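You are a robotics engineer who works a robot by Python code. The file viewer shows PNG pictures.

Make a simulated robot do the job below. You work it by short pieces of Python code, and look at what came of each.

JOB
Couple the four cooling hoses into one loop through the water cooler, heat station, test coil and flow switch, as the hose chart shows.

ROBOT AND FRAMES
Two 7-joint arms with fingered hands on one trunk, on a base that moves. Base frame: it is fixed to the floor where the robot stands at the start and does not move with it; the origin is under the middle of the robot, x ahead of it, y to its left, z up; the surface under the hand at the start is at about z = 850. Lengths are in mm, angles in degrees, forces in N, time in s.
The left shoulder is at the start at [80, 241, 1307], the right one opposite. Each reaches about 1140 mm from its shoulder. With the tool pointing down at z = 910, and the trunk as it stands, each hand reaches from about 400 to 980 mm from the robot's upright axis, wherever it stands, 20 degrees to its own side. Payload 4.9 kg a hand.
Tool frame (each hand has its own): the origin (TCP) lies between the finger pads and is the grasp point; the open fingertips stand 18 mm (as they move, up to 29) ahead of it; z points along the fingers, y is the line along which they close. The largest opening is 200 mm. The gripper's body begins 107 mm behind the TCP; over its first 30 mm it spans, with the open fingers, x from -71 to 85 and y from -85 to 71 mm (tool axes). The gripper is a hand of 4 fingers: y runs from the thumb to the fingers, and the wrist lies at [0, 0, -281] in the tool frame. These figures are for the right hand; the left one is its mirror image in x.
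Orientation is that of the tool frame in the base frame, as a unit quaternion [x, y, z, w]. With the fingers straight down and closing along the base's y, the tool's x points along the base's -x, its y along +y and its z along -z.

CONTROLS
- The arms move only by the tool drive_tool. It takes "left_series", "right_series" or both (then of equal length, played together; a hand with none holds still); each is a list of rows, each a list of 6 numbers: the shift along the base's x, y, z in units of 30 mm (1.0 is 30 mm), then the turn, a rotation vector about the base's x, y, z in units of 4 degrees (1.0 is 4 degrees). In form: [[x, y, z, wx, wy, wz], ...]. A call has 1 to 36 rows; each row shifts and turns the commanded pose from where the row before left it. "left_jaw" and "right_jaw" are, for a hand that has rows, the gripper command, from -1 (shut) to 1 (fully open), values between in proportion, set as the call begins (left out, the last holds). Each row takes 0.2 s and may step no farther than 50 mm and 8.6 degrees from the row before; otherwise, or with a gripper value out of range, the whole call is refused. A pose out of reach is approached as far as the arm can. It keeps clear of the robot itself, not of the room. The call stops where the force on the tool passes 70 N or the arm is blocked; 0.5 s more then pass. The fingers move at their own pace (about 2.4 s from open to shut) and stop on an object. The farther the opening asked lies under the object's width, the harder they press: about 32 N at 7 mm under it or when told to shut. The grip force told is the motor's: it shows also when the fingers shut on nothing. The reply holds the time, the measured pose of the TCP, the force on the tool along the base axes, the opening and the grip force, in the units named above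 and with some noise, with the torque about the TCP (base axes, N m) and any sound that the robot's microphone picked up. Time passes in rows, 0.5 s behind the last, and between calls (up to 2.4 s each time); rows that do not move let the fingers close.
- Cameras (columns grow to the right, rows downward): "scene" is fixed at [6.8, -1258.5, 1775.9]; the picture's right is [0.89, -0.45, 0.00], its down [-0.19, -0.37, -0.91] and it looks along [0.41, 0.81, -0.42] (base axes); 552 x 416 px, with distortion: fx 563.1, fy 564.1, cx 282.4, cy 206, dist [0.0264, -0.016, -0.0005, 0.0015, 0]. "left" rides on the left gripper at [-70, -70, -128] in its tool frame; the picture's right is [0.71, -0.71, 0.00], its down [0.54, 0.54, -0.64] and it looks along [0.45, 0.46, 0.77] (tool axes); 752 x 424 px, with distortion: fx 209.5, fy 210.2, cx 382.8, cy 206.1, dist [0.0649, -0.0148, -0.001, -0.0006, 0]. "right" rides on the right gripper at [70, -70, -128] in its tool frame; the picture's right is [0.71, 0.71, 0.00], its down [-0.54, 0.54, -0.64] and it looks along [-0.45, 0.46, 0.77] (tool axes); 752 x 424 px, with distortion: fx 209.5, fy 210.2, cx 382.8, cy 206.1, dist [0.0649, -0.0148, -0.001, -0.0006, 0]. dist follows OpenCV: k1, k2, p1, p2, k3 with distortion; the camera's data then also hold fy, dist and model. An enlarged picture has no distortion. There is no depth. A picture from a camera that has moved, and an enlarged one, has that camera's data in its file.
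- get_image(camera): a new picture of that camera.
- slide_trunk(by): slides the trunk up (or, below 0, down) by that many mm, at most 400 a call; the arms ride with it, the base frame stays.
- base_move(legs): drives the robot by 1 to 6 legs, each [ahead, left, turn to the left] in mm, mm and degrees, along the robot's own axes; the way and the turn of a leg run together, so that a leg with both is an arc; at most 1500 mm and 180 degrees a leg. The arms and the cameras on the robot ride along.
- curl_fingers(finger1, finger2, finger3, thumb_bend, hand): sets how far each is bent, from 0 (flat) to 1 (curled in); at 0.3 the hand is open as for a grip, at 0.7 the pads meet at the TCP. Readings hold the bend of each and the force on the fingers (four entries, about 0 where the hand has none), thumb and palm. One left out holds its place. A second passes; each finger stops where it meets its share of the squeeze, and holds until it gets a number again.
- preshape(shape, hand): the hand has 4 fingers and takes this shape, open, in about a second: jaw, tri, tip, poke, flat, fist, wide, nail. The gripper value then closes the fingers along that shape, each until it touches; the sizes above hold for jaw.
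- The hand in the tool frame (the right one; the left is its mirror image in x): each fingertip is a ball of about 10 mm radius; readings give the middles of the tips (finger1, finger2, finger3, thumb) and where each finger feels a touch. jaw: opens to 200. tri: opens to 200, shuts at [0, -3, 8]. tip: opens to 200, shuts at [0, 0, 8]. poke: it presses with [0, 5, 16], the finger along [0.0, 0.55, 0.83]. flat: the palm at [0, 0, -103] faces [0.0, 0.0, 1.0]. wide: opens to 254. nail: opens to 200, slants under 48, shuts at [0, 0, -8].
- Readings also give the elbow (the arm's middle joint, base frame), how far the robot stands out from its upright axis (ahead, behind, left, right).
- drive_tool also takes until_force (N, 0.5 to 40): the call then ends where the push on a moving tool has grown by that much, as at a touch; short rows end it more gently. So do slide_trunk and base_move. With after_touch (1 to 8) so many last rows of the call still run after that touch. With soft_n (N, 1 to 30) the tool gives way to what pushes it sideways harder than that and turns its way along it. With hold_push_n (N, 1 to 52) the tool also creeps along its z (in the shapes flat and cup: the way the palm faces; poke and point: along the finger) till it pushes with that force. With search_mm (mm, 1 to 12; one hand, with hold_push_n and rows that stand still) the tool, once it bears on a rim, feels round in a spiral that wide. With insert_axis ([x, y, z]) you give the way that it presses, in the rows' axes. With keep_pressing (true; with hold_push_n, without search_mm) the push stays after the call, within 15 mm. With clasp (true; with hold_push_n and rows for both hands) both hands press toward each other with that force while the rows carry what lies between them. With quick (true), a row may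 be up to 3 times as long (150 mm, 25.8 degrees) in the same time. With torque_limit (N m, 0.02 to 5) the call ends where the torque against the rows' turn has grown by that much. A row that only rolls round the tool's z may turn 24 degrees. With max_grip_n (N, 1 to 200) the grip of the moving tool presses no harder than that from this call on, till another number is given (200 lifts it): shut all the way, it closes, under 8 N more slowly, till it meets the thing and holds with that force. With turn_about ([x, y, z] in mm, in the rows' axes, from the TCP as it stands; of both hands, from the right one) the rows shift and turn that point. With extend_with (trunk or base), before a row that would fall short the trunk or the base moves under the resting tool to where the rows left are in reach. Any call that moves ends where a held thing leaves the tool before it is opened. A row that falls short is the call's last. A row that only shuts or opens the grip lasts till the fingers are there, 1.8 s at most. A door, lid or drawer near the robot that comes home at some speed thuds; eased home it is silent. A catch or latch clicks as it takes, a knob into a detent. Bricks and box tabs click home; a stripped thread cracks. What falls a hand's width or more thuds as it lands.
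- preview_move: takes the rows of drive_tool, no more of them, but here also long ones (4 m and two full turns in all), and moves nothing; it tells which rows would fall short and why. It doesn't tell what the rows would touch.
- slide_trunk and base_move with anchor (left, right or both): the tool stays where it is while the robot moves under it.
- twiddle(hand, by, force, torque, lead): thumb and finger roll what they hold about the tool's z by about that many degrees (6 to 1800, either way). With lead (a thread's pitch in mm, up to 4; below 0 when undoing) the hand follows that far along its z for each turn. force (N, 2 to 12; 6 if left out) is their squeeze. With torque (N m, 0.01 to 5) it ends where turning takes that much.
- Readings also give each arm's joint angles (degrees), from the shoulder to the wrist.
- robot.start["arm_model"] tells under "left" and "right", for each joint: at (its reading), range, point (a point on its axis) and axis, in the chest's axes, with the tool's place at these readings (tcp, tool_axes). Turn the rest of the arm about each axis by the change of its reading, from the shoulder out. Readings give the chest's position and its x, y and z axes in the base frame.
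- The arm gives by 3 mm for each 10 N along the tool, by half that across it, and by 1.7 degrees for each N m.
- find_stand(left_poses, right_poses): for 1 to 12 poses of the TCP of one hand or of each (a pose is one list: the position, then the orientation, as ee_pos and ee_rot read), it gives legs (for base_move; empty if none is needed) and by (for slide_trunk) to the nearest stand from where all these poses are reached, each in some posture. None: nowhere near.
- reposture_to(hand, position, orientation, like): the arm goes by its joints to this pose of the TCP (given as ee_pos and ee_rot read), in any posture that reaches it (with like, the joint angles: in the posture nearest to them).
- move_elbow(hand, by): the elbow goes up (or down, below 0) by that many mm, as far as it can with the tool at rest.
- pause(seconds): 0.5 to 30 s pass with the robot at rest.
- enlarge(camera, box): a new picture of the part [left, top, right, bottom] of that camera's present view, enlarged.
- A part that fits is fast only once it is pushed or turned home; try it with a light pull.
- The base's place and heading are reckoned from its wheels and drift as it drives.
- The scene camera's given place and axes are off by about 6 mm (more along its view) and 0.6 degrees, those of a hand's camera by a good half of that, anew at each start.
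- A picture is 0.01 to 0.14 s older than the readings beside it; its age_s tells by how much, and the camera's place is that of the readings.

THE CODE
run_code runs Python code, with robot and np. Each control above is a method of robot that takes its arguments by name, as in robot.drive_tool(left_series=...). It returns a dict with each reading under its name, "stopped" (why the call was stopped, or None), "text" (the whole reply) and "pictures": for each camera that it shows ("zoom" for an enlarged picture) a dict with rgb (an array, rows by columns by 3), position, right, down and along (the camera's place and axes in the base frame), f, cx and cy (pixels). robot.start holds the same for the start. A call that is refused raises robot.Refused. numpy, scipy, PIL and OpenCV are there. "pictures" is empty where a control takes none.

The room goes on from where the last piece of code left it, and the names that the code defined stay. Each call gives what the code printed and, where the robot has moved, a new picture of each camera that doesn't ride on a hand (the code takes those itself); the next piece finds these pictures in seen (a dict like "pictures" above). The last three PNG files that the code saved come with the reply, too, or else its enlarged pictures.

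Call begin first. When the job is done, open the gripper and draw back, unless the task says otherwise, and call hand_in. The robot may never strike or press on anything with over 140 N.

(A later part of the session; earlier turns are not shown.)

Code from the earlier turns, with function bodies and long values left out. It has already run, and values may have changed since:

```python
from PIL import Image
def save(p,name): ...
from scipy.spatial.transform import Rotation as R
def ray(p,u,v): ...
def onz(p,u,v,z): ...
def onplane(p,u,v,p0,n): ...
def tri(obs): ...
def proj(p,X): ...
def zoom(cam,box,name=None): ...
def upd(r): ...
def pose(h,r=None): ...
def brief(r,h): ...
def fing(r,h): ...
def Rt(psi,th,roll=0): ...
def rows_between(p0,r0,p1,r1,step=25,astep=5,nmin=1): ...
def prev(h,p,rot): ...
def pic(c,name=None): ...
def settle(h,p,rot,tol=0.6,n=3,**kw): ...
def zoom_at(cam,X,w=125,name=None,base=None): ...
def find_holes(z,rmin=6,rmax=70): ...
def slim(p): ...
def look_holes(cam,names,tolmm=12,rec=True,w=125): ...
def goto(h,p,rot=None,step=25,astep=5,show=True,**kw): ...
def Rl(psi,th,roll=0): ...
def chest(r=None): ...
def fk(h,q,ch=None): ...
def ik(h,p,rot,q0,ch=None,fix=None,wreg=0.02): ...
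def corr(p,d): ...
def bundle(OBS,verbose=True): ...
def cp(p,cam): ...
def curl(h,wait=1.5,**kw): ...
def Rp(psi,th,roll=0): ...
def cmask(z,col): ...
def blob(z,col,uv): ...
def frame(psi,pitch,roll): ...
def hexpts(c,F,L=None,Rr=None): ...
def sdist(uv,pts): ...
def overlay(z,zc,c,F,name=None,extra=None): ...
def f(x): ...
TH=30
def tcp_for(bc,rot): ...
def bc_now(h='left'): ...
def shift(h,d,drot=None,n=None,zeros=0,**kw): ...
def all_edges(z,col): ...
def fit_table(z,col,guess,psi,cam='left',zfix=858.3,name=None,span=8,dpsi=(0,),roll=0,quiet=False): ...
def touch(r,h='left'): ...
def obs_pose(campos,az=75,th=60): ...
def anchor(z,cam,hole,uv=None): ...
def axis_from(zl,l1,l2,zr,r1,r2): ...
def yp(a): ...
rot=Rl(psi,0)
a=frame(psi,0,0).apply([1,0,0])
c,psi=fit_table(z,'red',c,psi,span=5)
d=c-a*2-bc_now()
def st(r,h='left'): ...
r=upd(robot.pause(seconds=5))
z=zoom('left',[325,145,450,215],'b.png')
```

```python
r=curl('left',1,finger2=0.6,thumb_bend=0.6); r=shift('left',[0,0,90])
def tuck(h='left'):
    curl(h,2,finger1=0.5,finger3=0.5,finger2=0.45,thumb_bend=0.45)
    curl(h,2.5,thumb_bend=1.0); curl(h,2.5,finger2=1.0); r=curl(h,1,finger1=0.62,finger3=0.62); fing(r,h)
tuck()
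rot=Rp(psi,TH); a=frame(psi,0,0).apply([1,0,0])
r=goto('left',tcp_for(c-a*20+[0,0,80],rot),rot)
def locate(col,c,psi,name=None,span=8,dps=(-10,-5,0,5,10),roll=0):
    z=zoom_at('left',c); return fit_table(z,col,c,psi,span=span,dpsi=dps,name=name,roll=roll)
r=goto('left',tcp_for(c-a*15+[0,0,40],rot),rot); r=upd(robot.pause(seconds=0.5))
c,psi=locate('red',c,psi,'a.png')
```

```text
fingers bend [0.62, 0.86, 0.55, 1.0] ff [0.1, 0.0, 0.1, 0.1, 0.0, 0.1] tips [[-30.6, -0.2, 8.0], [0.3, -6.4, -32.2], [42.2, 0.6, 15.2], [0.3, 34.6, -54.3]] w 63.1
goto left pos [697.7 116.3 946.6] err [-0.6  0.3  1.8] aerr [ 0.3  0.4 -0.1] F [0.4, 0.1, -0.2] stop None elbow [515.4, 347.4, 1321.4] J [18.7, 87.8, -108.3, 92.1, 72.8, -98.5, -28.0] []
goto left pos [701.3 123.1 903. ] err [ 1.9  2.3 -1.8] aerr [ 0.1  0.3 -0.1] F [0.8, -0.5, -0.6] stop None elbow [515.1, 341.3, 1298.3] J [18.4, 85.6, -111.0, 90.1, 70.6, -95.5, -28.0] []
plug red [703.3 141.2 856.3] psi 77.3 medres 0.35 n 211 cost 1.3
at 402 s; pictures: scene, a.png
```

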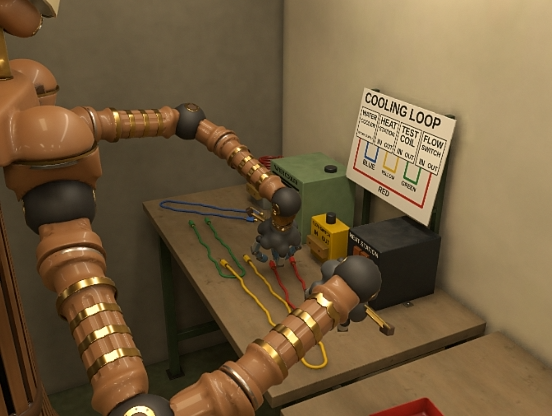

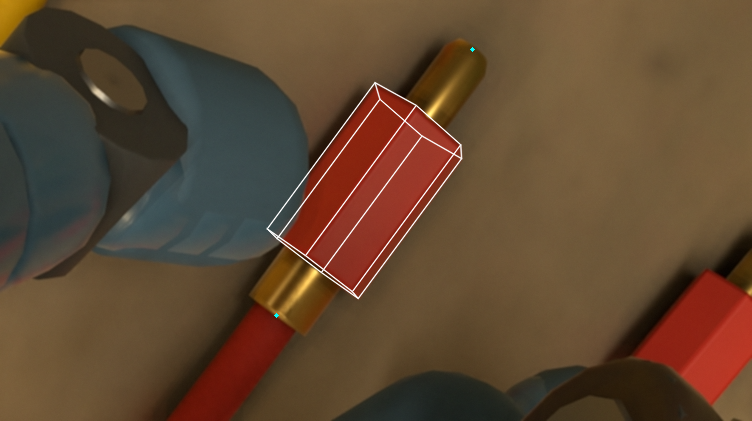

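```python
r=curl('left',1,finger1=0.635,finger3=0.635); st(r)
rot=Rp(psi,TH); a=frame(psi,0,0).apply([1,0,0])
r=goto('left',tcp_for(c-a*2+[0,0,24],rot),rot); r=upd(robot.pause(seconds=0.5)); st(r)
c,psi=locate('red',c,psi,dps=(0,),span=4)
d=c-a*2-bc_now(); print(d)
r=shift('left',[d[0],d[1],d[2]+8],zeros=2); print(bc_now(),r['left_mean force'])
for i in range(8):
    r=shift('left',[0,0,-1.0],zeros=3); print(bc_now(),r['left_mean force'],r['left_fingertips'][0],r['left_fingertips'][2],r['left_finger forces'])
    if r['left_mean force'][2]>3: break
z=zoom('left',[325,145,450,215],'a.png')
r=curl('left',0.5,finger1=0.74,finger3=0.74); st(r); print(bc_now())
z=zoom('left',[325,145,450,215],'b.png')
```

```text
t 403.6 bend [0.63, 0.87, 0.63, 1.0] ff [0.0, 0.0, 0.1, 0.0, 0.1] tips [[-26.8, 1.3, 7.9], [-0.2, -8.1, -31.9], [28.2, 0.4, 6.6], [0.2, 34.6, -56.1]] [] F [0.24, -0.05, 0.06] 
goto left pos [699.7 133.8 889.4] err [-2.2 -1.6  2.2] aerr [-0.1 -0.4  0.3] F [-0.4, 0.5, 0.3] stop None elbow [511.7, 349.6, 1294.6] J [19.2, 84.0, -112.3, 89.5, 68.9, -94.0, -27.2] []
t 405.0 bend [0.63, 0.87, 0.63, 1.0] ff [0.0, 0.1, 0.0, 0.0, 0.0] tips [[-26.8, 1.3, 7.9], [-0.2, -8.1, -31.9], [28.2, 0.4, 6.6], [-0.3, 33.4, -55.1]] [] F [0.12, 0.1, 0.06] 
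plug red [702.6 141.3 858.4] psi 77.1 medres 0.32 n 251 cost 0.3
[  1.4   1.2 -24.1]
[703.1 141.1 865.2] [0.6, 0.01, -0.3]
[703.1 140.6 863.4] [-0.11, 0.35, 0.0] [-26.8, 1.3, 7.9] [28.2, 0.4, 6.6] [0.1, 0.0, 0.1, 0.0, 0.0, 0.0]
[703.1 140.6 863.5] [0.06, 0.07, 0.17] [-26.8, 1.3, 7.9] [28.2, 0.4, 6.6] [0.0, 0.1, 0.1, 0.0, 0.0, 0.0]
[703.8 140.9 862.3] [-0.02, 0.09, 1.2] [-26.8, 1.3, 7.9] [28.2, 0.4, 6.6] [1.3, 0.0, 0.1, 0.1, 0.0, 0.0]
[701.7 139.9 862.7] [-0.03, -0.13, 2.93] [-27.1, 0.1, 8.1] [27.1, 0.2, 8.3] [1.0, 0.0, 1.2, 0.0, 0.0, 0.1]
[702.3 140.6 863.6] [-0.32, -1.16, 4.47] [-26.4, 0.3, 8.1] [27.1, 0.2, 8.3] [0.5, 0.1, 0.1, 0.0, 0.0, 0.0]
t 413.4 bend [0.65, 0.87, 0.7, 1.0] ff [9.0, 0.0, 6.3, 0.1, 0.0] tips [[-19.0, -1.1, 10.9], [-0.2, -8.1, -31.9], [11.7, -0.5, 7.1], [-0.3, 35.4, -56.4]] ['left_touch: [[-12.8, 2.6, 15.2], -, [4.0, 2.0, 11.4], -]'] F [-0.69, -0.52, 3.9] 
[702.7 141.7 864.9]
at 413 s; pictures: scene, a.png, b.png
```

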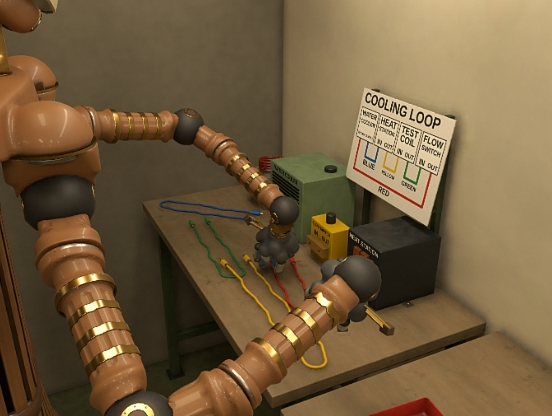

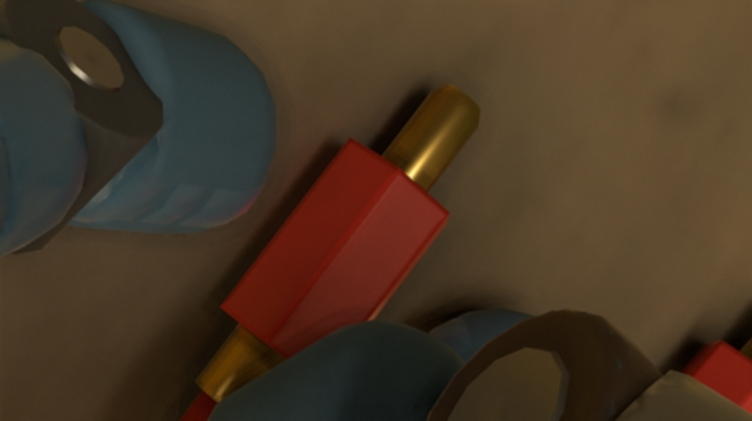

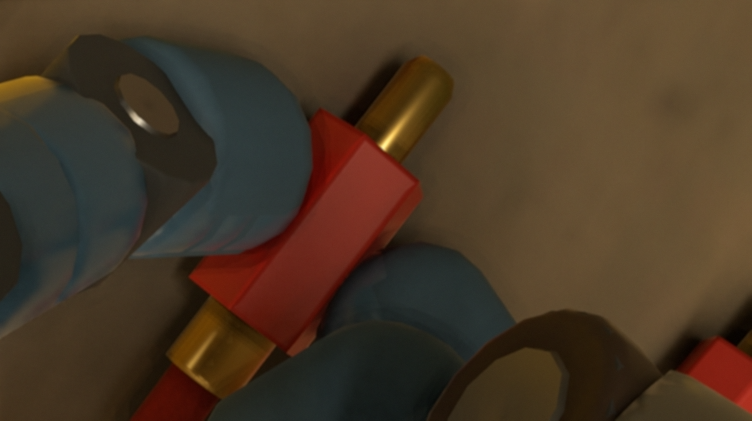

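```python
ims=[]
for b in (0.64,0.625,0.61):
    r=curl('left',0.5,finger1=b,finger3=0.82); st(r); ims.append(zoom('left',[320,145,445,215])['rgb'])
Image.fromarray(np.vstack(ims).astype(np.uint8)).save('a.png')
```

```text
t 415.1 bend [0.62, 0.87, 0.74, 1.0] ff [16.9, 0.0, 10.8, 0.1, 0.0] tips [[-26.0, -0.8, 12.9], [-0.2, -8.1, -31.9], [0.4, -0.5, 1.6], [-0.3, 35.4, -56.4]] ['left_touch: [[-23.2, 2.6, 18.4], -, [-2.5, 2.6, 12.2], -]'] F [-0.38, 0.31, 9.41] 
t 417.0 bend [0.61, 0.87, 0.8, 1.0] ff [7.9, 0.1, 16.2, 0.1, 0.0] tips [[-30.8, -2.9, 10.3], [0.1, -8.1, -33.4], [-10.1, 0.4, -9.1], [-0.3, 35.4, -56.4]] ['left_touch: [[-24.3, -0.2, 11.3], -, [-6.9, 4.0, -10.3], -]'] F [-0.26, 0.06, 3.43] 
t 418.9 bend [0.6, 0.87, 0.8, 1.0] ff [0.0, 0.0, 0.1, 0.1, 0.0] tips [[-34.0, -0.8, 8.5], [0.1, -8.1, -33.4], [-8.9, -1.0, -9.8], [-0.3, 35.4, -56.4]] [] F [0.09, 0.01, 0.48]
at 419 s; pictures: scene, a.png
```

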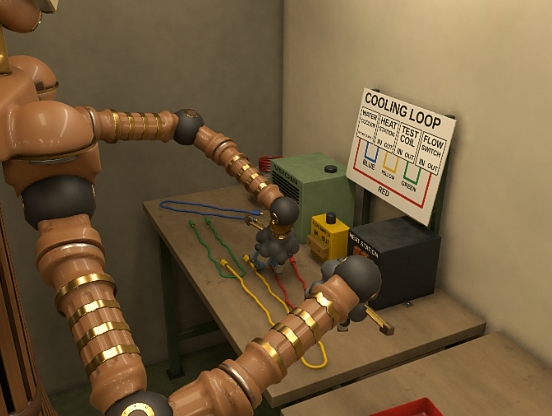

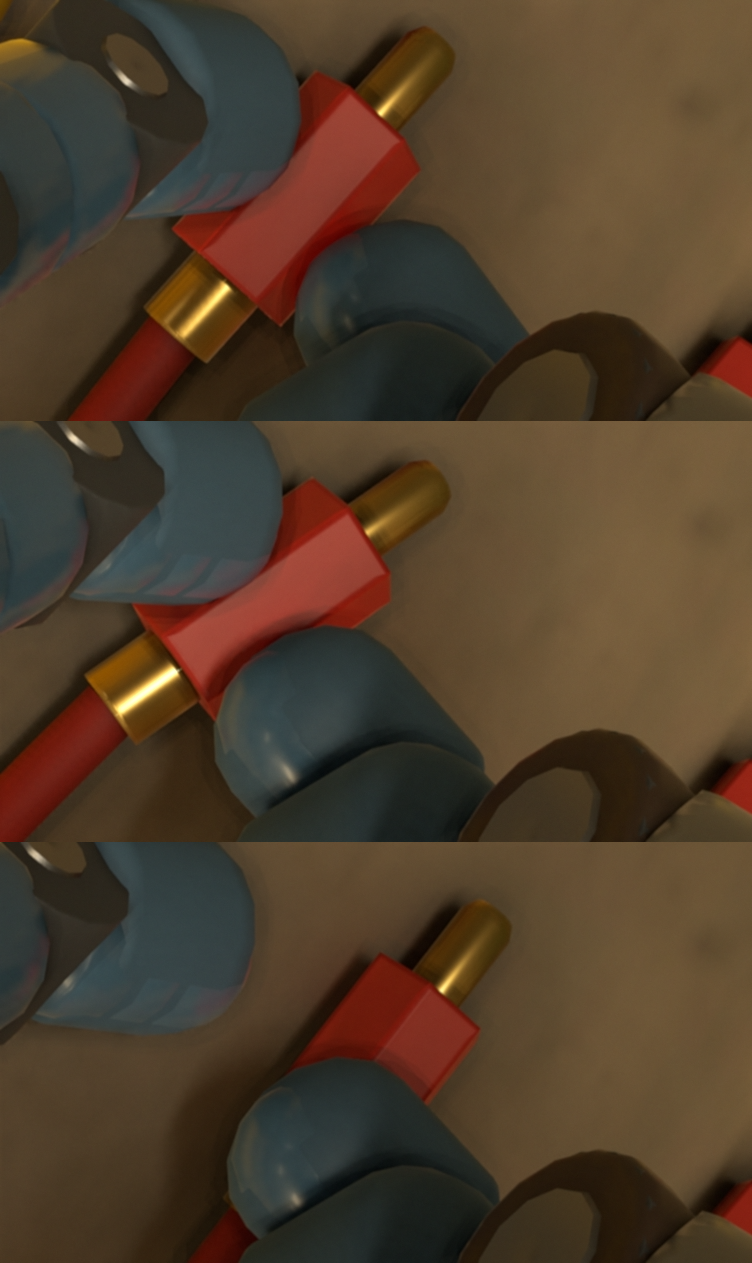

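```python
r=shift('left',[0,0,35]); r=curl('left',1.5,finger1=0.62,finger3=0.62); st(r)
def descend(col,c,psi,back=2.0,th=None,roll=0,zt=863.3,name=None):
    th=TH if th is None else th
    rot=Rp(psi,th); a=frame(psi,0,0).apply([1,0,0])
    r=goto('left',tcp_for(c-a*back+[0,0,24],rot),rot,show=False); r=curl('left',0.5,finger1=0.635,finger3=0.635)
    c,psi=locate(col,c,psi,name=name,dps=(0,),span=4)
    d=c-a*back-bc_now()
    r=shift('left',[d[0],d[1],d[2]+8],zeros=2)
    for i in range(8):
        r=shift('left',[0,0,-1.0],zeros=2)
        if r['left_mean force'][2]>0.9: break
    print('down',bc_now(),r['left_mean force'],i)
    return c,psi
c,psi=locate('red',c+[-8,0,0],psi,'b.png',span=10)
c,psi=descend('red',c,psi)
r=curl('left',0,finger1=0.76,finger3=0.76); st(r)
r=shift('left',[0,0,12],n=2); st(r)
ims=[zoom('left',[320,145,445,215])['rgb']]
ZZ=[]
for b in (0.655,0.64):
    r=curl('left',0,finger1=b); st(r); ZZ.append(zoom('left',[320,145,445,215])); ims.append(ZZ[-1]['rgb'])
Image.fromarray(np.vstack(ims).astype(np.uint8)).save('a.png')
```

```text
t 422.6 bend [0.62, 0.87, 0.62, 1.0] ff [0.1, 0.1, 0.0, 0.1, 0.1] tips [[-30.4, 0.0, 8.9], [-0.6, -8.8, -30.8], [30.0, 0.1, 8.2], [0.3, 33.9, -56.0]] [] F [0.1, 0.02, 0.1] 
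plug red [699.4 143.5 858.4] psi 77.2 medres 0.41 n 201 cost 1.5
plug red [701.6 143.4 857.4] psi 77.0 medres 0.36 n 245 cost 0.5
down [699.6 142.3 862.6] [-0.04, -0.36, 1.87] 4
t 433.0 bend [0.72, 0.87, 0.65, 1.0] ff [6.8, 0.0, 12.6, 0.0, 0.0] tips [[-7.8, 0.3, 4.5], [0.0, -7.7, -31.5], [19.9, -1.3, 9.7], [0.1, 35.3, -56.2]] ['left_touch: [[-2.7, 1.2, 9.6], -, [15.5, 4.1, 16.0], -]'] F [0.27, -0.64, 3.73] 
t 433.9 bend [0.72, 0.87, 0.65, 1.0] ff [5.4, 0.0, 5.2, 0.0, 0.1] tips [[-7.8, 0.3, 4.5], [0.0, -7.7, -31.5], [20.6, 2.1, 11.0], [0.1, 35.3, -56.2]] ['left_touch: [[-2.6, -0.4, 11.2], -, [12.9, 2.7, 12.8], -]'] F [0.4, 0.3, 0.1] 
t 435.2 bend [0.65, 0.87, 0.65, 1.0] ff [0.0, 0.0, 0.1, 0.0, 0.0] tips [[-23.1, -0.6, 7.0], [0.0, -7.7, -31.5], [20.6, 2.1, 11.0], [-0.2, 34.4, -56.6]] [] F [-0.15, 0.01, 0.15] 
t 436.5 bend [0.64, 0.87, 0.65, 1.0] ff [0.0, 0.0, 0.0, 0.1, 0.0] tips [[-24.4, 0.6, 8.2], [0.0, -7.7, -31.5], [20.6, 2.1, 11.0], [-0.8, 34.4, -56.2]] [] F [-0.03, 0.17, -0.08]
at 436 s; pictures: scene, b.png, a.png
```

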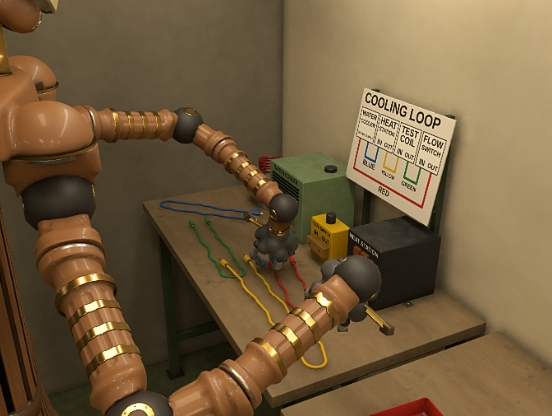

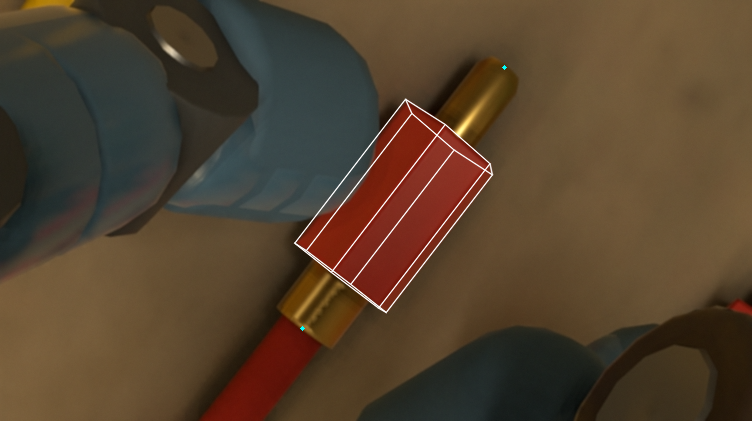

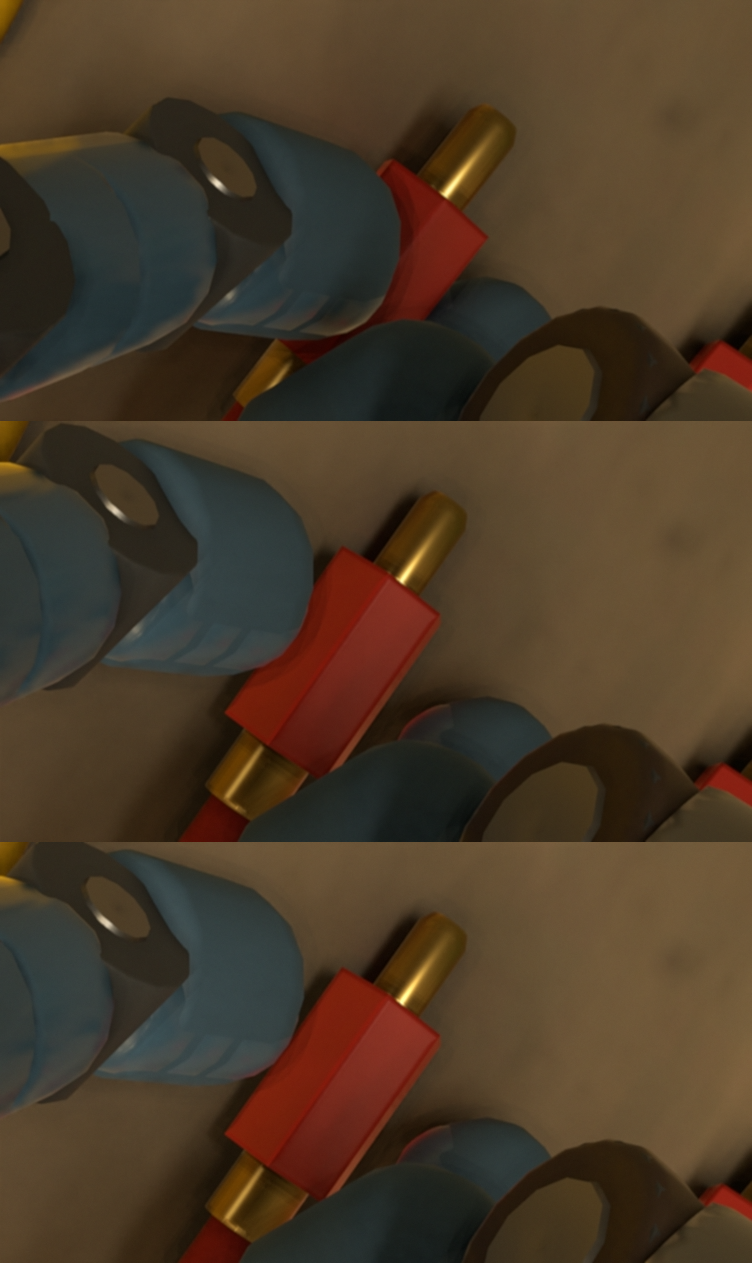

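```python
r=shift('left',[0,0,30]); r=curl('left',1,finger1=0.62,finger3=0.62)
c,psi=locate('red',c,psi,span=10)
a=frame(psi,0,0).apply([1,0,0])
for rl in (45,20,0):
    ro=Rt(psi,72)*R.from_euler('z',rl,degrees=True); cam=c-a*430+[0,0,65]; p=cam-ro.apply([70,-70,-128]); print(rl,p,prev('right',p,ro))
```

```text
plug red [699.2 142.9 859.2] psi 79.2 medres 0.35 n 198 cost 1.8
45 [ 647.3 -129.9  978.8] every row is in reach
right fingertips at the last pose, as now bent (base frame): [[643.0, -151.0, 976.0], [645.0, -146.0, 990.0], [656.0, -151.0, 984.0], [639.0, -163.0, 993.0]]
20 [ 605.6 -124.9  969.9] every row is in reach
right fingertips at the last pose, as now bent (base frame): [[605.0, -147.0, 968.0], [600.0, -141.0, 981.0], [614.0, -144.0, 981.0], [596.0, -158.0, 983.0]]
0 [ 576.8 -125.6  951.2] every row is in reach
right fingertips at the last pose, as now bent (base frame): [[579.0, -147.0, 951.0], [570.0, -141.0, 961.0], [583.0, -143.0, 965.0], [566.0, -159.0, 963.0]]
at 440 s; pictures: scene, 622_zoom.png
```

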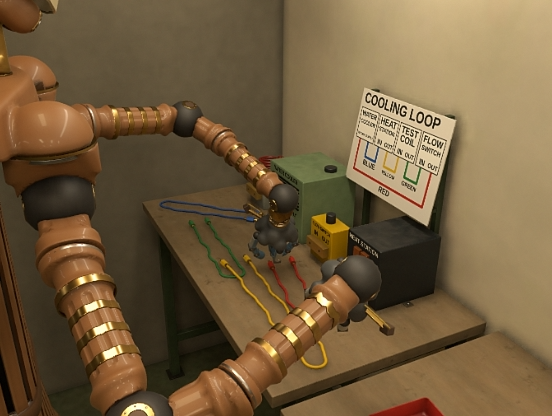

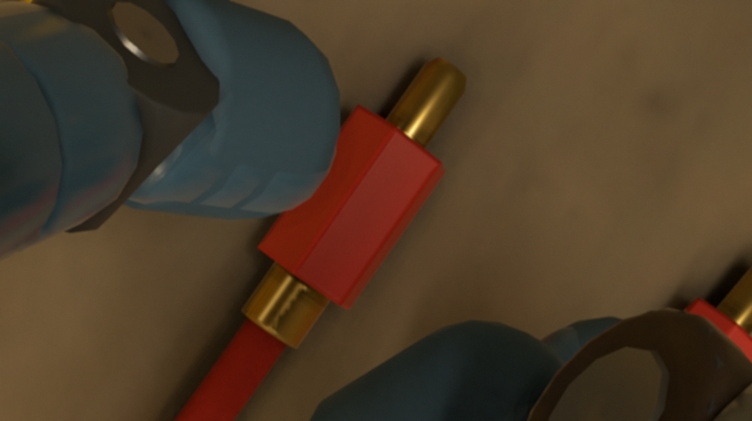

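```python
r=goto('left',tcp_for(c-a*2+[0,0,40],Rp(psi,0)),Rp(psi,0))
ro=Rt(psi,72)*R.from_euler('z',45,degrees=True); cam=c-a*370+[0,0,65]; p=cam-ro.apply([70,-70,-128])
r=goto('right',p+[-10,-60,60],ro); r=goto('right',p,ro)
c,psi=descend('red',c,psi,th=0)
def rz(X,w=60,rot180=True):
    z=zoom_at('right',X,w=w); im=np.asarray(z['rgb']); return im[::-1,::-1] if rot180 else im
ims=[rz(c+[0,0,15])]
r=shift('left',[0,0,-1],zeros=2); st(r)
r=curl('left',0.5,finger1=0.7,finger3=0.7); st(r); print(bc_now()); ims.append(rz(c+[0,0,15]))
Image.fromarray(np.vstack(ims).astype(np.uint8)).save('a.png'); z=zoom('left',[320,145,445,215],'b.png')
```

```text
goto left pos [701.4 142.6 907.9] err [2.5 1.7 0.7] aerr [-0.7 -0.2  0. ] F [-0.2, 0.2, 0.1] stop None elbow [451.9, 473.5, 1264.5] J [37.4, 79.0, -100.3, 94.6, 78.1, -80.0, -41.6] []
goto right pos [ 648.6 -129.6 1040.8] err [0.1 1.3 2. ] aerr [ 0.1 -0.2  0.1] F [0.3, 0.4, 0.1] stop None elbow [219.8, -559.0, 1075.3] J [73.4, 50.6, -88.8, 106.6, 112.0, -57.5, -108.7] []
goto right pos [656.8 -72.4 977.6] err [-1.7 -1.5 -1.2] aerr [-0.1  0.   0.1] F [0.0, -0.5, 0.0] stop None elbow [233.5, -525.3, 1047.8] J [68.7, 46.3, -92.3, 102.2, 107.9, -53.1, -111.6] []
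plug red [699.1 142.8 857.5] psi 79.0 medres 0.32 n 224 cost 1.0
down [698.6 140.2 860.2] [0.39, 0.9, 1.96] 6
t 458.1 bend [0.63, 0.87, 0.63, 1.0] ff [1.7, 0.0, 3.4, 0.1, 0.0] tips [[-26.2, 0.1, 8.5], [0.0, -7.7, -31.5], [27.2, -0.5, 8.3], [0.2, 34.7, -55.9]] ['left_touch: [[-24.5, 0.7, 19.7], -, [24.9, 1.6, 19.5], -]'] F [-0.25, 0.8, 4.67] 
t 459.6 bend [0.64, 0.87, 0.65, 1.0] ff [4.1, 0.1, 4.2, 0.0, 0.0] tips [[-22.6, 0.6, 9.8], [-0.7, -7.8, -32.8], [21.3, -0.1, 10.1], [0.7, 34.9, -55.5]] ['left_touch: [[-21.5, 0.9, 21.1], -, [19.5, 0.6, 21.4], -]'] F [-0.12, -0.28, 8.13] 
[698.5 139.7 862.9]
at 460 s; pictures: scene, a.png, b.png
```

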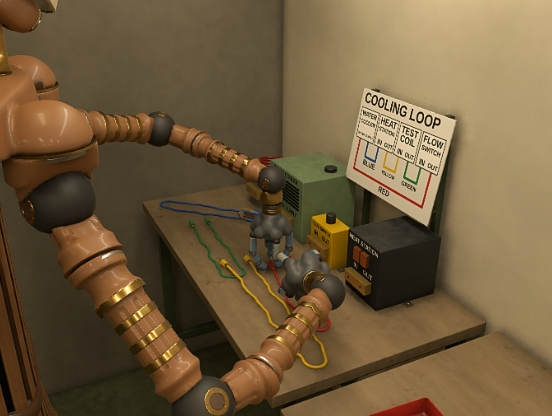

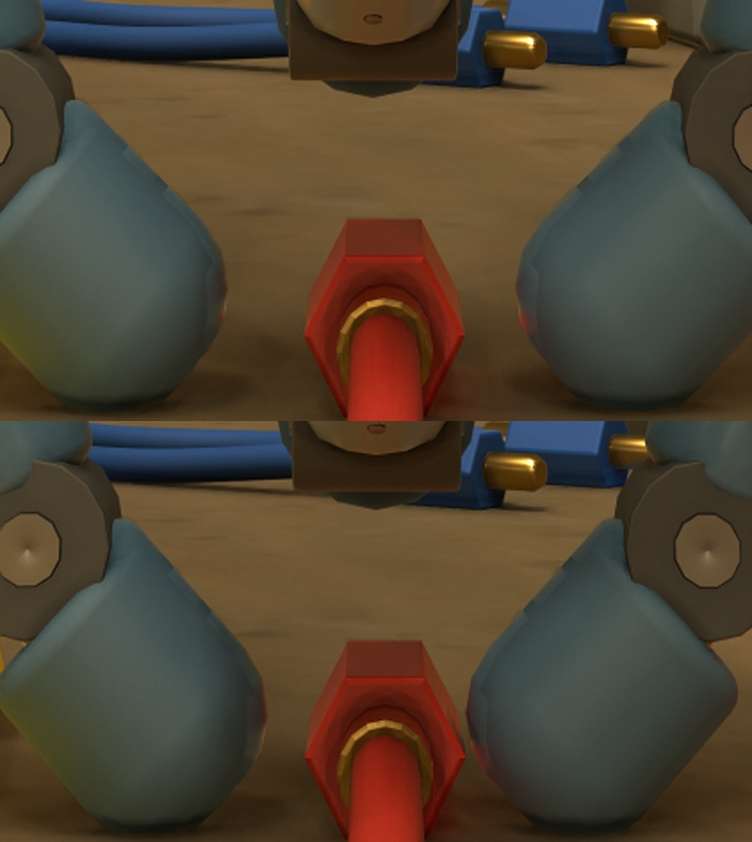

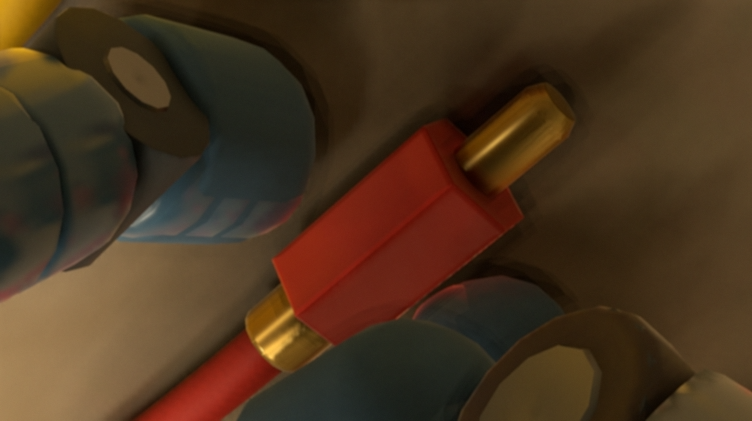

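```python
r=shift('left',[0,0,2],zeros=2); st(r); print(bc_now())
r=curl('left',0.5,finger1=0.72,finger3=0.72); st(r); print(bc_now()); ims=[rz(c+[0,0,15])]
r=shift('left',[0,0,10],n=2,zeros=2); st(r); ims.append(rz(c+[0,0,25]))
r=upd(robot.pause(seconds=6)); st(r); ims.append(rz(c+[0,0,25]))
Image.fromarray(np.vstack(ims).astype(np.uint8)).save('a.png')
```

```text
t 460.7 bend [0.63, 0.87, 0.64, 1.0] ff [2.3, 0.1, 3.4, 0.0, 0.0] tips [[-25.8, 0.4, 10.4], [-0.7, -7.8, -32.8], [23.6, 0.6, 11.3], [0.7, 34.9, -55.5]] ['left_touch: [[-25.2, 0.1, 21.7], -, [22.1, 0.3, 21.9], -]'] F [0.05, -0.14, 5.52] 
[698.3 140.2 864.4]
t 462.3 bend [0.63, 0.87, 0.72, 1.0] ff [14.3, 0.0, 7.5, 0.1, 0.0] tips [[-22.6, -0.5, 12.1], [-0.4, -8.4, -31.9], [5.6, 0.9, 5.9], [0.7, 34.9, -55.5]] ['left_touch: [[-18.3, 0.2, 19.0], -, [1.0, 1.8, 10.0], -]'] F [2.29, 0.04, 7.47] 
[699.3 140.4 865. ]
t 463.6 bend [0.66, 0.87, 0.72, 1.0] ff [1.7, 0.1, 2.5, 0.0, 0.0] tips [[-15.9, 0.5, 10.1], [0.2, -7.4, -30.9], [6.2, -0.2, 4.9], [0.7, 34.9, -55.5]] ['left_touch: [[-9.4, 0.0, 15.3], -, [1.2, 0.2, 13.1], -]'] F [-0.46, -0.13, 0.52] stopped in row 4 (left hand): the held thing left the tool; the commanded pose is now the measured one
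t 469.6 bend [0.66, 0.87, 0.72, 1.0] ff [3.5, 0.0, 2.2, 0.0, 0.0] tips [[-14.8, 0.5, 10.8], [0.0, -7.6, -32.1], [5.6, 0.0, 4.9], [0.7, 34.9, -55.5]] ['left_touch: [[-8.3, 0.7, 14.8], -, [2.8, -0.9, 15.2], -]'] F [-0.57, 0.22, 2.58]
at 470 s; pictures: scene, a.png
```

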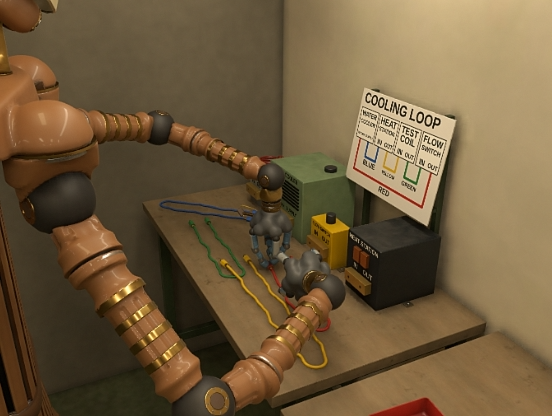

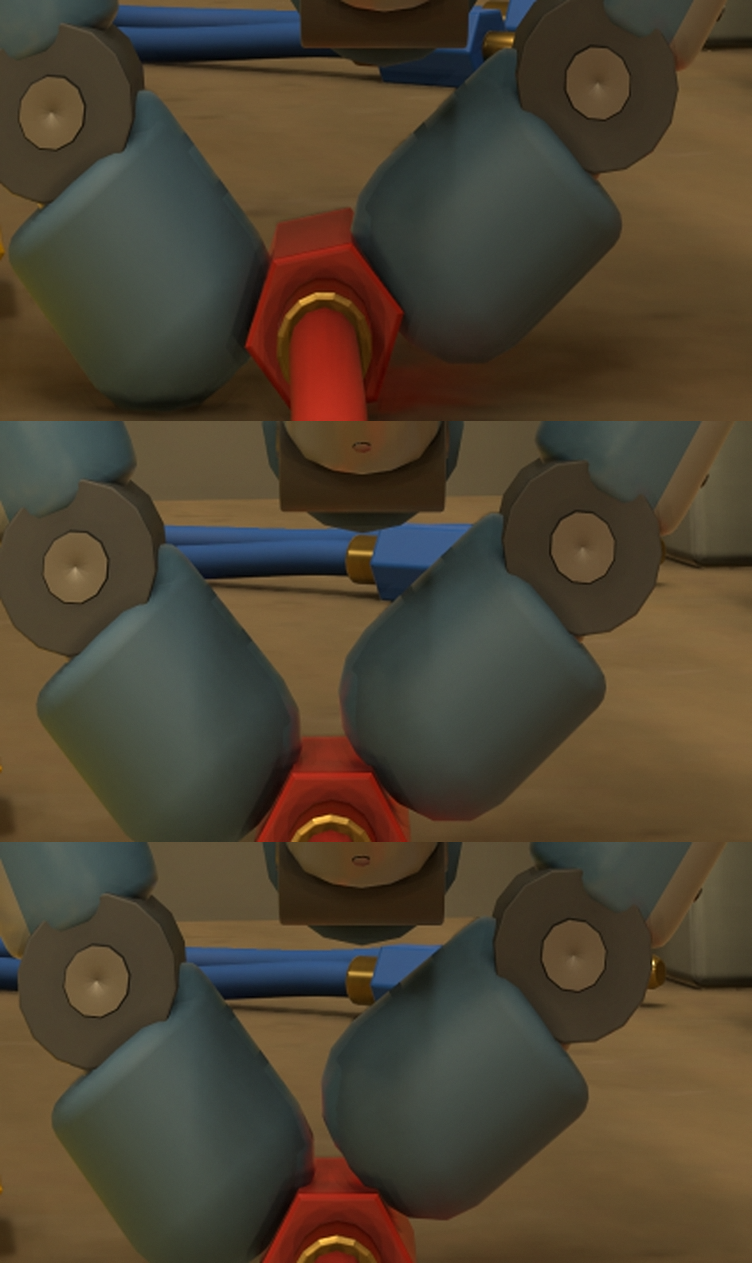

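```python
r=shift('left',[0,0,25]); r=curl('left',1.5,finger1=0.62,finger3=0.62)
r=goto('left',tcp_for(c-a*10+[0,0,40],Rp(psi,15)),Rp(psi,15),show=False)
c,psi=locate('red',c,psi,span=10); a=frame(psi,0,0).apply([1,0,0])
c,psi=descend('red',c,psi,th=15)
r=shift('left',[0,0,1.5],zeros=2); st(r); print(bc_now())
r=curl('left',0,finger1=0.655,finger3=0.655); st(r)
r=curl('left',0,finger1=0.70,finger3=0.70); st(r); ims=[rz(c+[0,0,10])]
r=shift('left',[0,0,10],n=2); st(r); ims.append(rz(c+[0,0,18]))
Image.fromarray(np.vstack(ims).astype(np.uint8)).save('a.png')
```

```text
plug red [695.7 144.8 857.1] psi 78.6 medres 0.27 n 226 cost 0.5
plug red [696.3 144.1 858.7] psi 78.5 medres 0.32 n 231 cost 0.4
down [694.9 142.6 863.7] [-0.78, -0.11, 2.0] 3
t 483.0 bend [0.62, 0.87, 0.63, 1.0] ff [0.0, 0.0, 0.1, 0.0, 0.1] tips [[-30.1, -0.3, 7.3], [-0.1, -8.0, -32.0], [26.8, -0.1, 7.8], [0.7, 34.9, -55.5]] [] F [0.42, -0.07, 1.35] 
[695.2 143.3 863.2]
t 484.0 bend [0.65, 0.87, 0.65, 1.0] ff [0.0, 0.1, 0.0, 0.0, 0.0] tips [[-22.4, -0.1, 7.9], [-0.1, -8.0, -32.0], [21.3, 0.0, 7.5], [0.7, 34.9, -55.5]] [] F [-0.16, -0.01, -0.02] 
t 485.3 bend [0.66, 0.86, 0.66, 1.0] ff [12.0, 0.1, 10.8, 0.0, 0.0] tips [[-15.7, -0.2, 12.1], [-0.3, -7.6, -31.7], [14.4, -0.2, 11.2], [0.7, 34.9, -55.5]] ['left_touch: [[-9.3, 0.1, 15.0], -, [8.7, 1.2, 15.3], -]'] F [-0.56, -0.69, 3.93] 
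t 486.2 bend [0.71, 0.86, 0.7, 1.0] ff [0.1, 0.0, 1.8, 0.0, 0.0] tips [[-7.0, 1.0, 7.8], [-0.3, -7.6, -31.7], [10.2, -0.5, 8.7], [0.7, 34.9, -55.5]] ['left_touch: [-, -, [4.5, 0.6, 12.4], -]'] F [0.3, -0.5, 1.8]
at 486 s; pictures: scene, a.png
```

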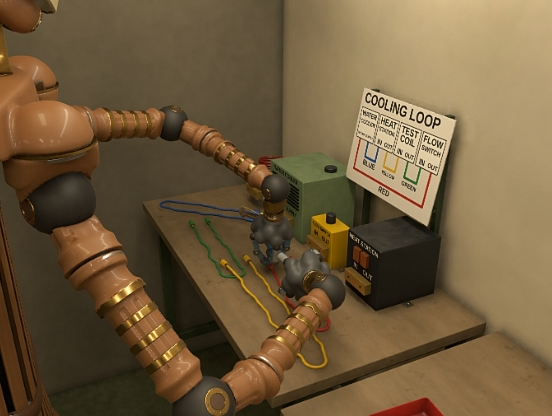

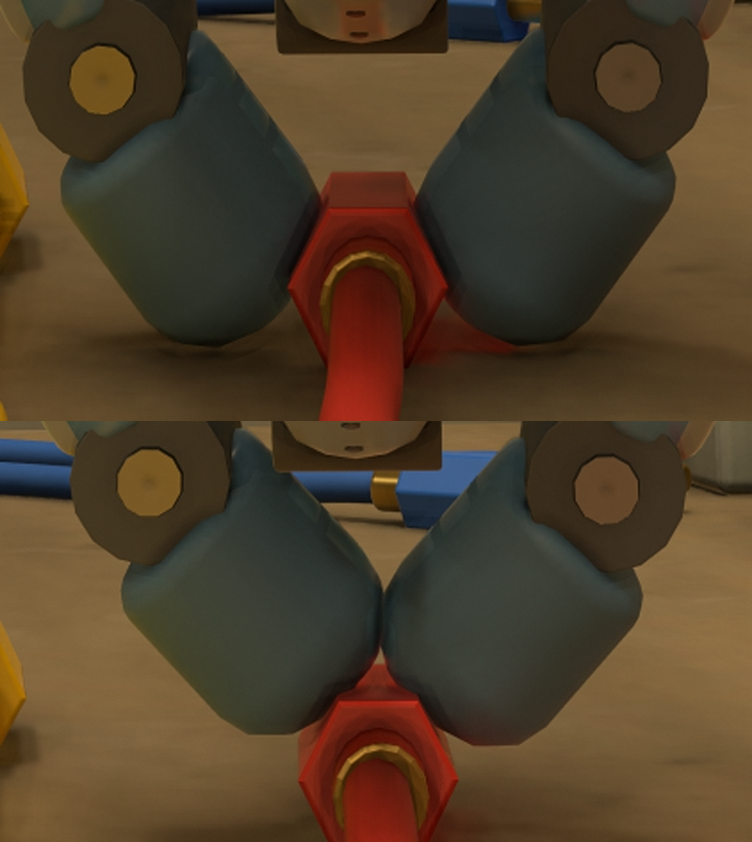

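```python
r=shift('left',[0,0,25]); r=curl('left',1,finger1=0.55,finger3=0.55)
r=goto('left',[c[0],c[1]+10,960],Rl(psi,0),show=False)
def untuck(h='left'):
    curl(h,1,finger1=0.5,finger3=0.5); curl(h,1.5,finger2=0.5); curl(h,2,thumb_bend=0.5)
untuck()
r=upd(robot.preshape(shape='nail',hand='left')); r=upd(robot.drive_tool(left_series=[[0]*6],left_jaw=-0.68)); r=upd(robot.pause(seconds=2)); fing(r,'left')
c,psi=locate('red',c,psi,span=10); a=frame(psi,0,0).apply([1,0,0])
r=goto('left',np.r_[(c-a*2)[:2],872],Rl(psi,0),show=False); r=upd(robot.pause(seconds=0.5))
c,psi=locate('red',c,psi,span=5,dps=(0,)); d=c-a*2-pose('left')[0]
r=shift('left',[d[0],d[1],-14],zeros=2);  print(pose('left')[0],r['left_mean force'])
for i in range(10):
    r=shift('left',[0,0,-1.0],zeros=2); print(pose('left')[0],r['left_mean force'],r['left_finger forces'])
    if r['left_mean force'][2]>3: break
ims=[rz(c+[0,0,10])]
r=upd(robot.drive_tool(left_series=[[0]*6]*6,left_jaw=-0.9)); st(r); print(pose('left')[0]); ims.append(rz(c+[0,0,10]))
r=shift('left',[0,0,12],n=2,zeros=2); st(r); r=upd(robot.pause(seconds=5)); st(r); ims.append(rz(c+[0,0,20]))
Image.fromarray(np.vstack(ims).astype(np.uint8)).save('a.png')
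```

```text
nail bend [0.0, 0.7, 0.0, 0.58] ff [0.0, 0.0, 0.1, 0.1, 0.0, 0.0] tips [[-146.1, -0.2, -13.3], [-0.3, 25.4, -8.3], [143.7, 0.3, -11.3], [0.0, -25.5, -7.5]] w 32.4
plug red [694.6 145.8 858. ] psi 81.5 medres 0.25 n 188 cost 1.3
plug red [695.2 146.1 859.5] psi 80.9 medres 0.43 n 216 cost 1.6
[694.1 145.5 860.4] [0.04, -0.19, 0.18]
[696.  146.1 859. ] [-0.19, 0.37, 0.56] [0.1, 0.0, 0.0, 0.0, 0.1, 0.1]
[695.3 145.7 856.9] [-0.44, 0.17, -0.41] [0.0, 0.0, 0.0, 0.0, 0.0, 0.1]
[694.8 146.2 855.9] [0.31, 0.09, -0.43] [0.0, 0.1, 0.0, 0.1, 0.0, 0.0]
[695.5 145.3 853.9] [-0.38, -0.25, 0.16] [0.1, 0.1, 0.1, 0.0, 0.0, 0.1]
[694.7 146.1 854.7] [0.03, -0.03, 1.35] [0.0, 0.0, 0.0, 0.0, 0.0, 0.1]
[694.7 146.1 854.6] [-0.26, 0.1, 2.22] [0.0, 0.0, 0.1, 0.0, 0.0, 0.0]
[695.3 146.9 853.3] [0.19, 0.33, 3.03] [0.1, 0.1, 0.0, 0.0, 0.0, 0.0]
t 518.2 bend [0.0, 0.74, 0.13, 0.62] ff [0.1, 13.6, 3.6, 0.0, 12.2] tips [[-143.7, -0.3, -12.2], [1.1, 13.6, -9.4], [133.2, 0.0, -2.3], [-0.1, -15.0, -9.6]] ['left_touch: [-, [-0.4, 7.3, -4.7], [133.3, -0.6, 5.5], [0.0, -8.9, -5.0]]'] F [-0.41, 0.39, 6.04] 
[695.5 144.9 854.9]
t 519.5 bend [0.16, 0.73, 0.16, 0.62] ff [0.0, 6.6, 0.0, 0.1, 6.6] tips [[-130.6, 0.2, -0.3], [0.8, 14.3, -8.1], [129.7, -0.8, -0.7], [-0.1, -15.0, -8.0]] ['left_touch: [-, [-1.6, 8.1, -1.0], -, [-0.7, -7.9, -1.6]]'] F [0.04, -0.39, 0.62] 
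t 524.5 bend [0.0, 0.73, 0.0, 0.63] ff [0.0, 1.3, 0.0, 0.1, 1.3] tips [[-143.2, 0.0, -10.1], [-0.1, 15.3, -7.0], [140.8, 0.3, -9.1], [-0.1, -15.0, -8.0]] ['left_touch: [-, [-0.9, 8.1, -2.1], -, [-1.0, -7.8, -0.5]]'] F [-0.01, -0.1, 0.07]
at 525 s; pictures: scene, a.png
```

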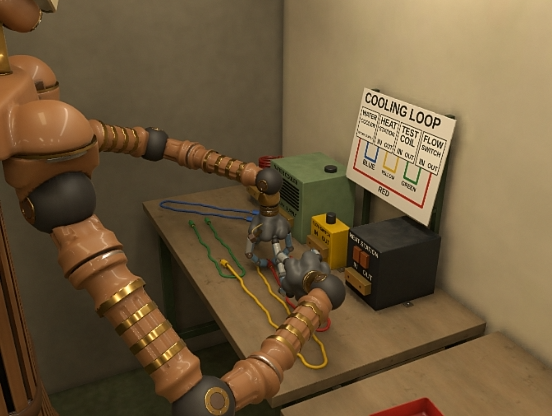

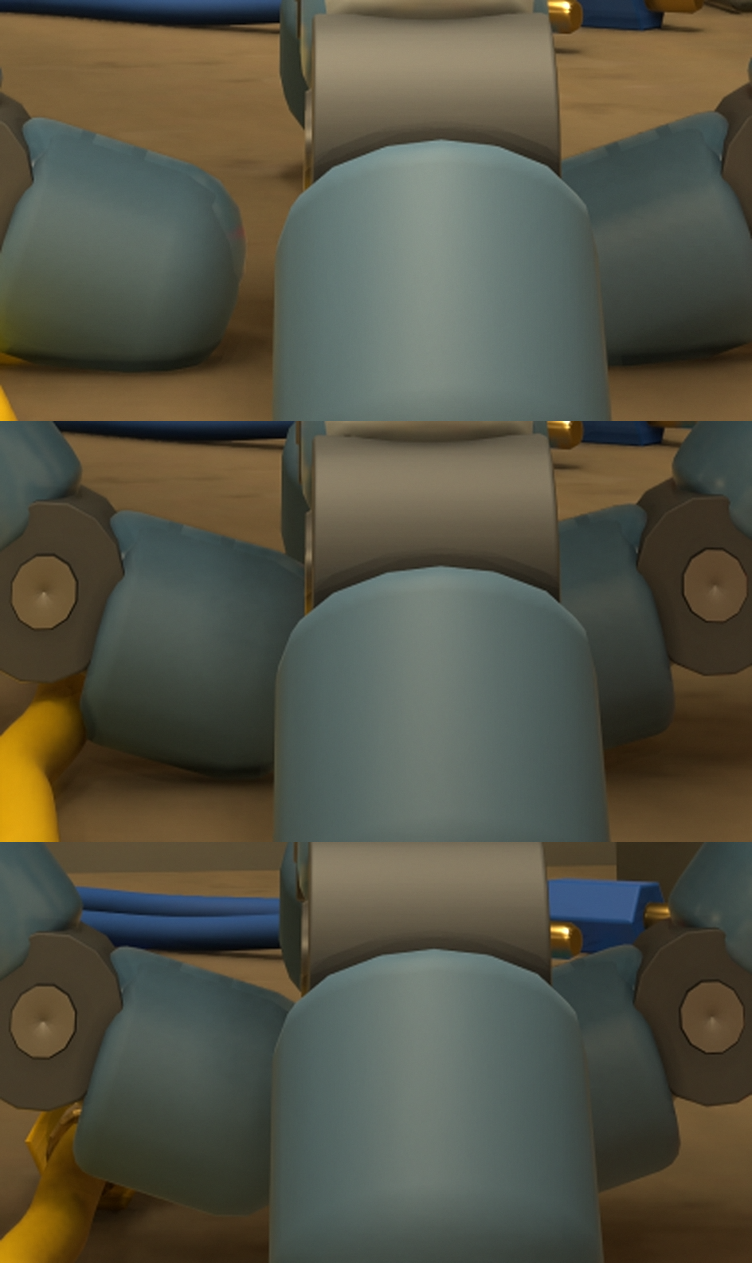

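```python
z=zoom('left',[320,160,445,230],'a.png')
p0,r0=pose('right'); r=goto('right',p0+[45,-10,-8],r0); st(r)
Image.fromarray(rz(c+[0,0,20]).astype(np.uint8)).save('b.png')
```

```text
goto right pos [701.7 -80.8 966.8] err [-0.7  1.7 -1.9] aerr [-0.1  0.  -0. ] F [-0.1, -0.7, 0.4] stop None elbow [270.5, -512.4, 1056.1] J [62.1, 47.1, -87.1, 93.3, 111.4, -55.1, -116.1] []
t 525.5 bend [0.0, 0.73, 0.0, 0.63] ff [0.0, 1.3, 0.1, 0.0, 1.4] tips [[-143.2, 0.0, -10.1], [-0.1, 15.3, -7.0], [140.8, 0.3, -9.1], [-0.1, -15.0, -8.0]] ['left_touch: [-, [-0.7, 8.1, -1.6], -, [-2.0, -7.4, -0.9]]'] F [-0.3, 0.1, -0.1]
at 526 s; pictures: scene, a.png, b.png
```

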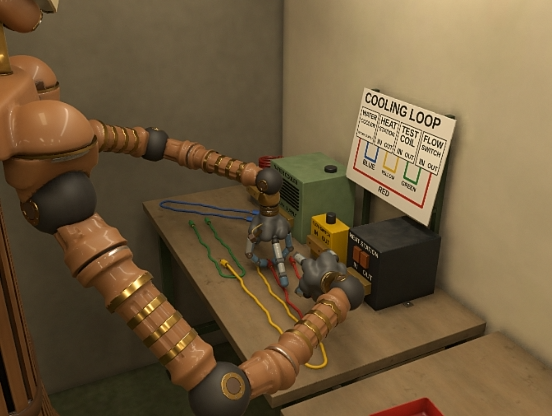

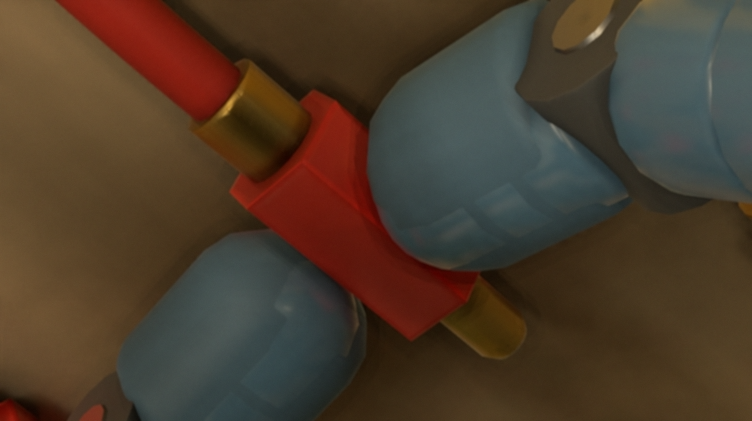

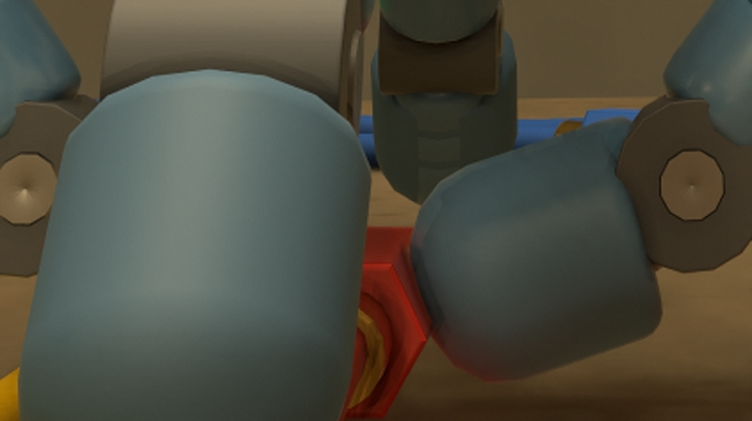

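```python
r=shift('left',[0,0,-10],n=4,zeros=2); r=upd(robot.drive_tool(left_series=[[0]*6]*4,left_jaw=-0.65)); r=shift('left',[0,0,90])
p0,r0=pose('right'); r=goto('right',p0+[-45,10,8],r0,show=False)
tuck()
r=goto('left',tcp_for(c+[0,0,70],Rp(psi,15)),Rp(psi,15),show=False)
r=curl('left',0.5,finger1=0.56,finger3=0.62)
for b in (0.66,0.68,0.70,0.71,0.72,0.73,0.74,0.75,0.76,0.77):
    r=curl('left',0,finger3=b); print(b,r['left_bend'][2],r['left_fingertips'][2])
r=curl('left',1,finger3=0.56)
for b in (0.66,0.68,0.70,0.69,0.68,0.67,0.66,0.65,0.64,0.63,0.62):
    r=curl('left',0,finger1=b); print(b,r['left_bend'][0],r['left_fingertips'][0])
```

```text
fingers bend [0.62, 0.86, 0.62, 1.0] ff [0.1, 0.0, 0.0, 0.1, 0.0, 0.0] tips [[-30.2, 0.3, 8.3], [0.5, -6.7, -31.4], [29.8, 0.1, 7.8], [0.7, 33.8, -55.5]] w 63.0
0.66 0.66 [20.6, 0.1, 8.1]
0.68 0.68 [15.5, 0.1, 8.9]
0.7 0.7 [8.4, -0.5, 8.2]
0.71 0.71 [6.8, -0.5, 6.4]
0.72 0.72 [5.2, -0.2, 4.7]
0.73 0.73 [3.0, -0.5, 3.4]
0.74 0.74 [0.5, 0.4, 1.3]
0.75 0.75 [-0.9, -0.7, -0.1]
0.76 0.76 [-3.1, -0.6, -2.2]
0.77 0.77 [-5.0, -0.1, -3.5]
0.66 0.66 [-20.3, 0.5, 8.7]
0.68 0.68 [-15.0, 0.0, 9.3]
0.7 0.7 [-10.2, -0.1, 6.9]
0.69 0.69 [-13.3, -0.2, 7.8]
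0.68 0.68 [-13.9, 0.5, 8.1]
0.67 0.67 [-17.3, -0.1, 7.3]
0.66 0.66 [-20.6, 1.0, 8.0]
0.65 0.65 [-22.1, -0.1, 7.9]
0.64 0.64 [-25.0, 0.9, 7.9]
0.63 0.63 [-26.8, 0.0, 8.2]
0.62 0.62 [-30.4, 0.2, 8.1]
at 573 s; pictures: scene
```

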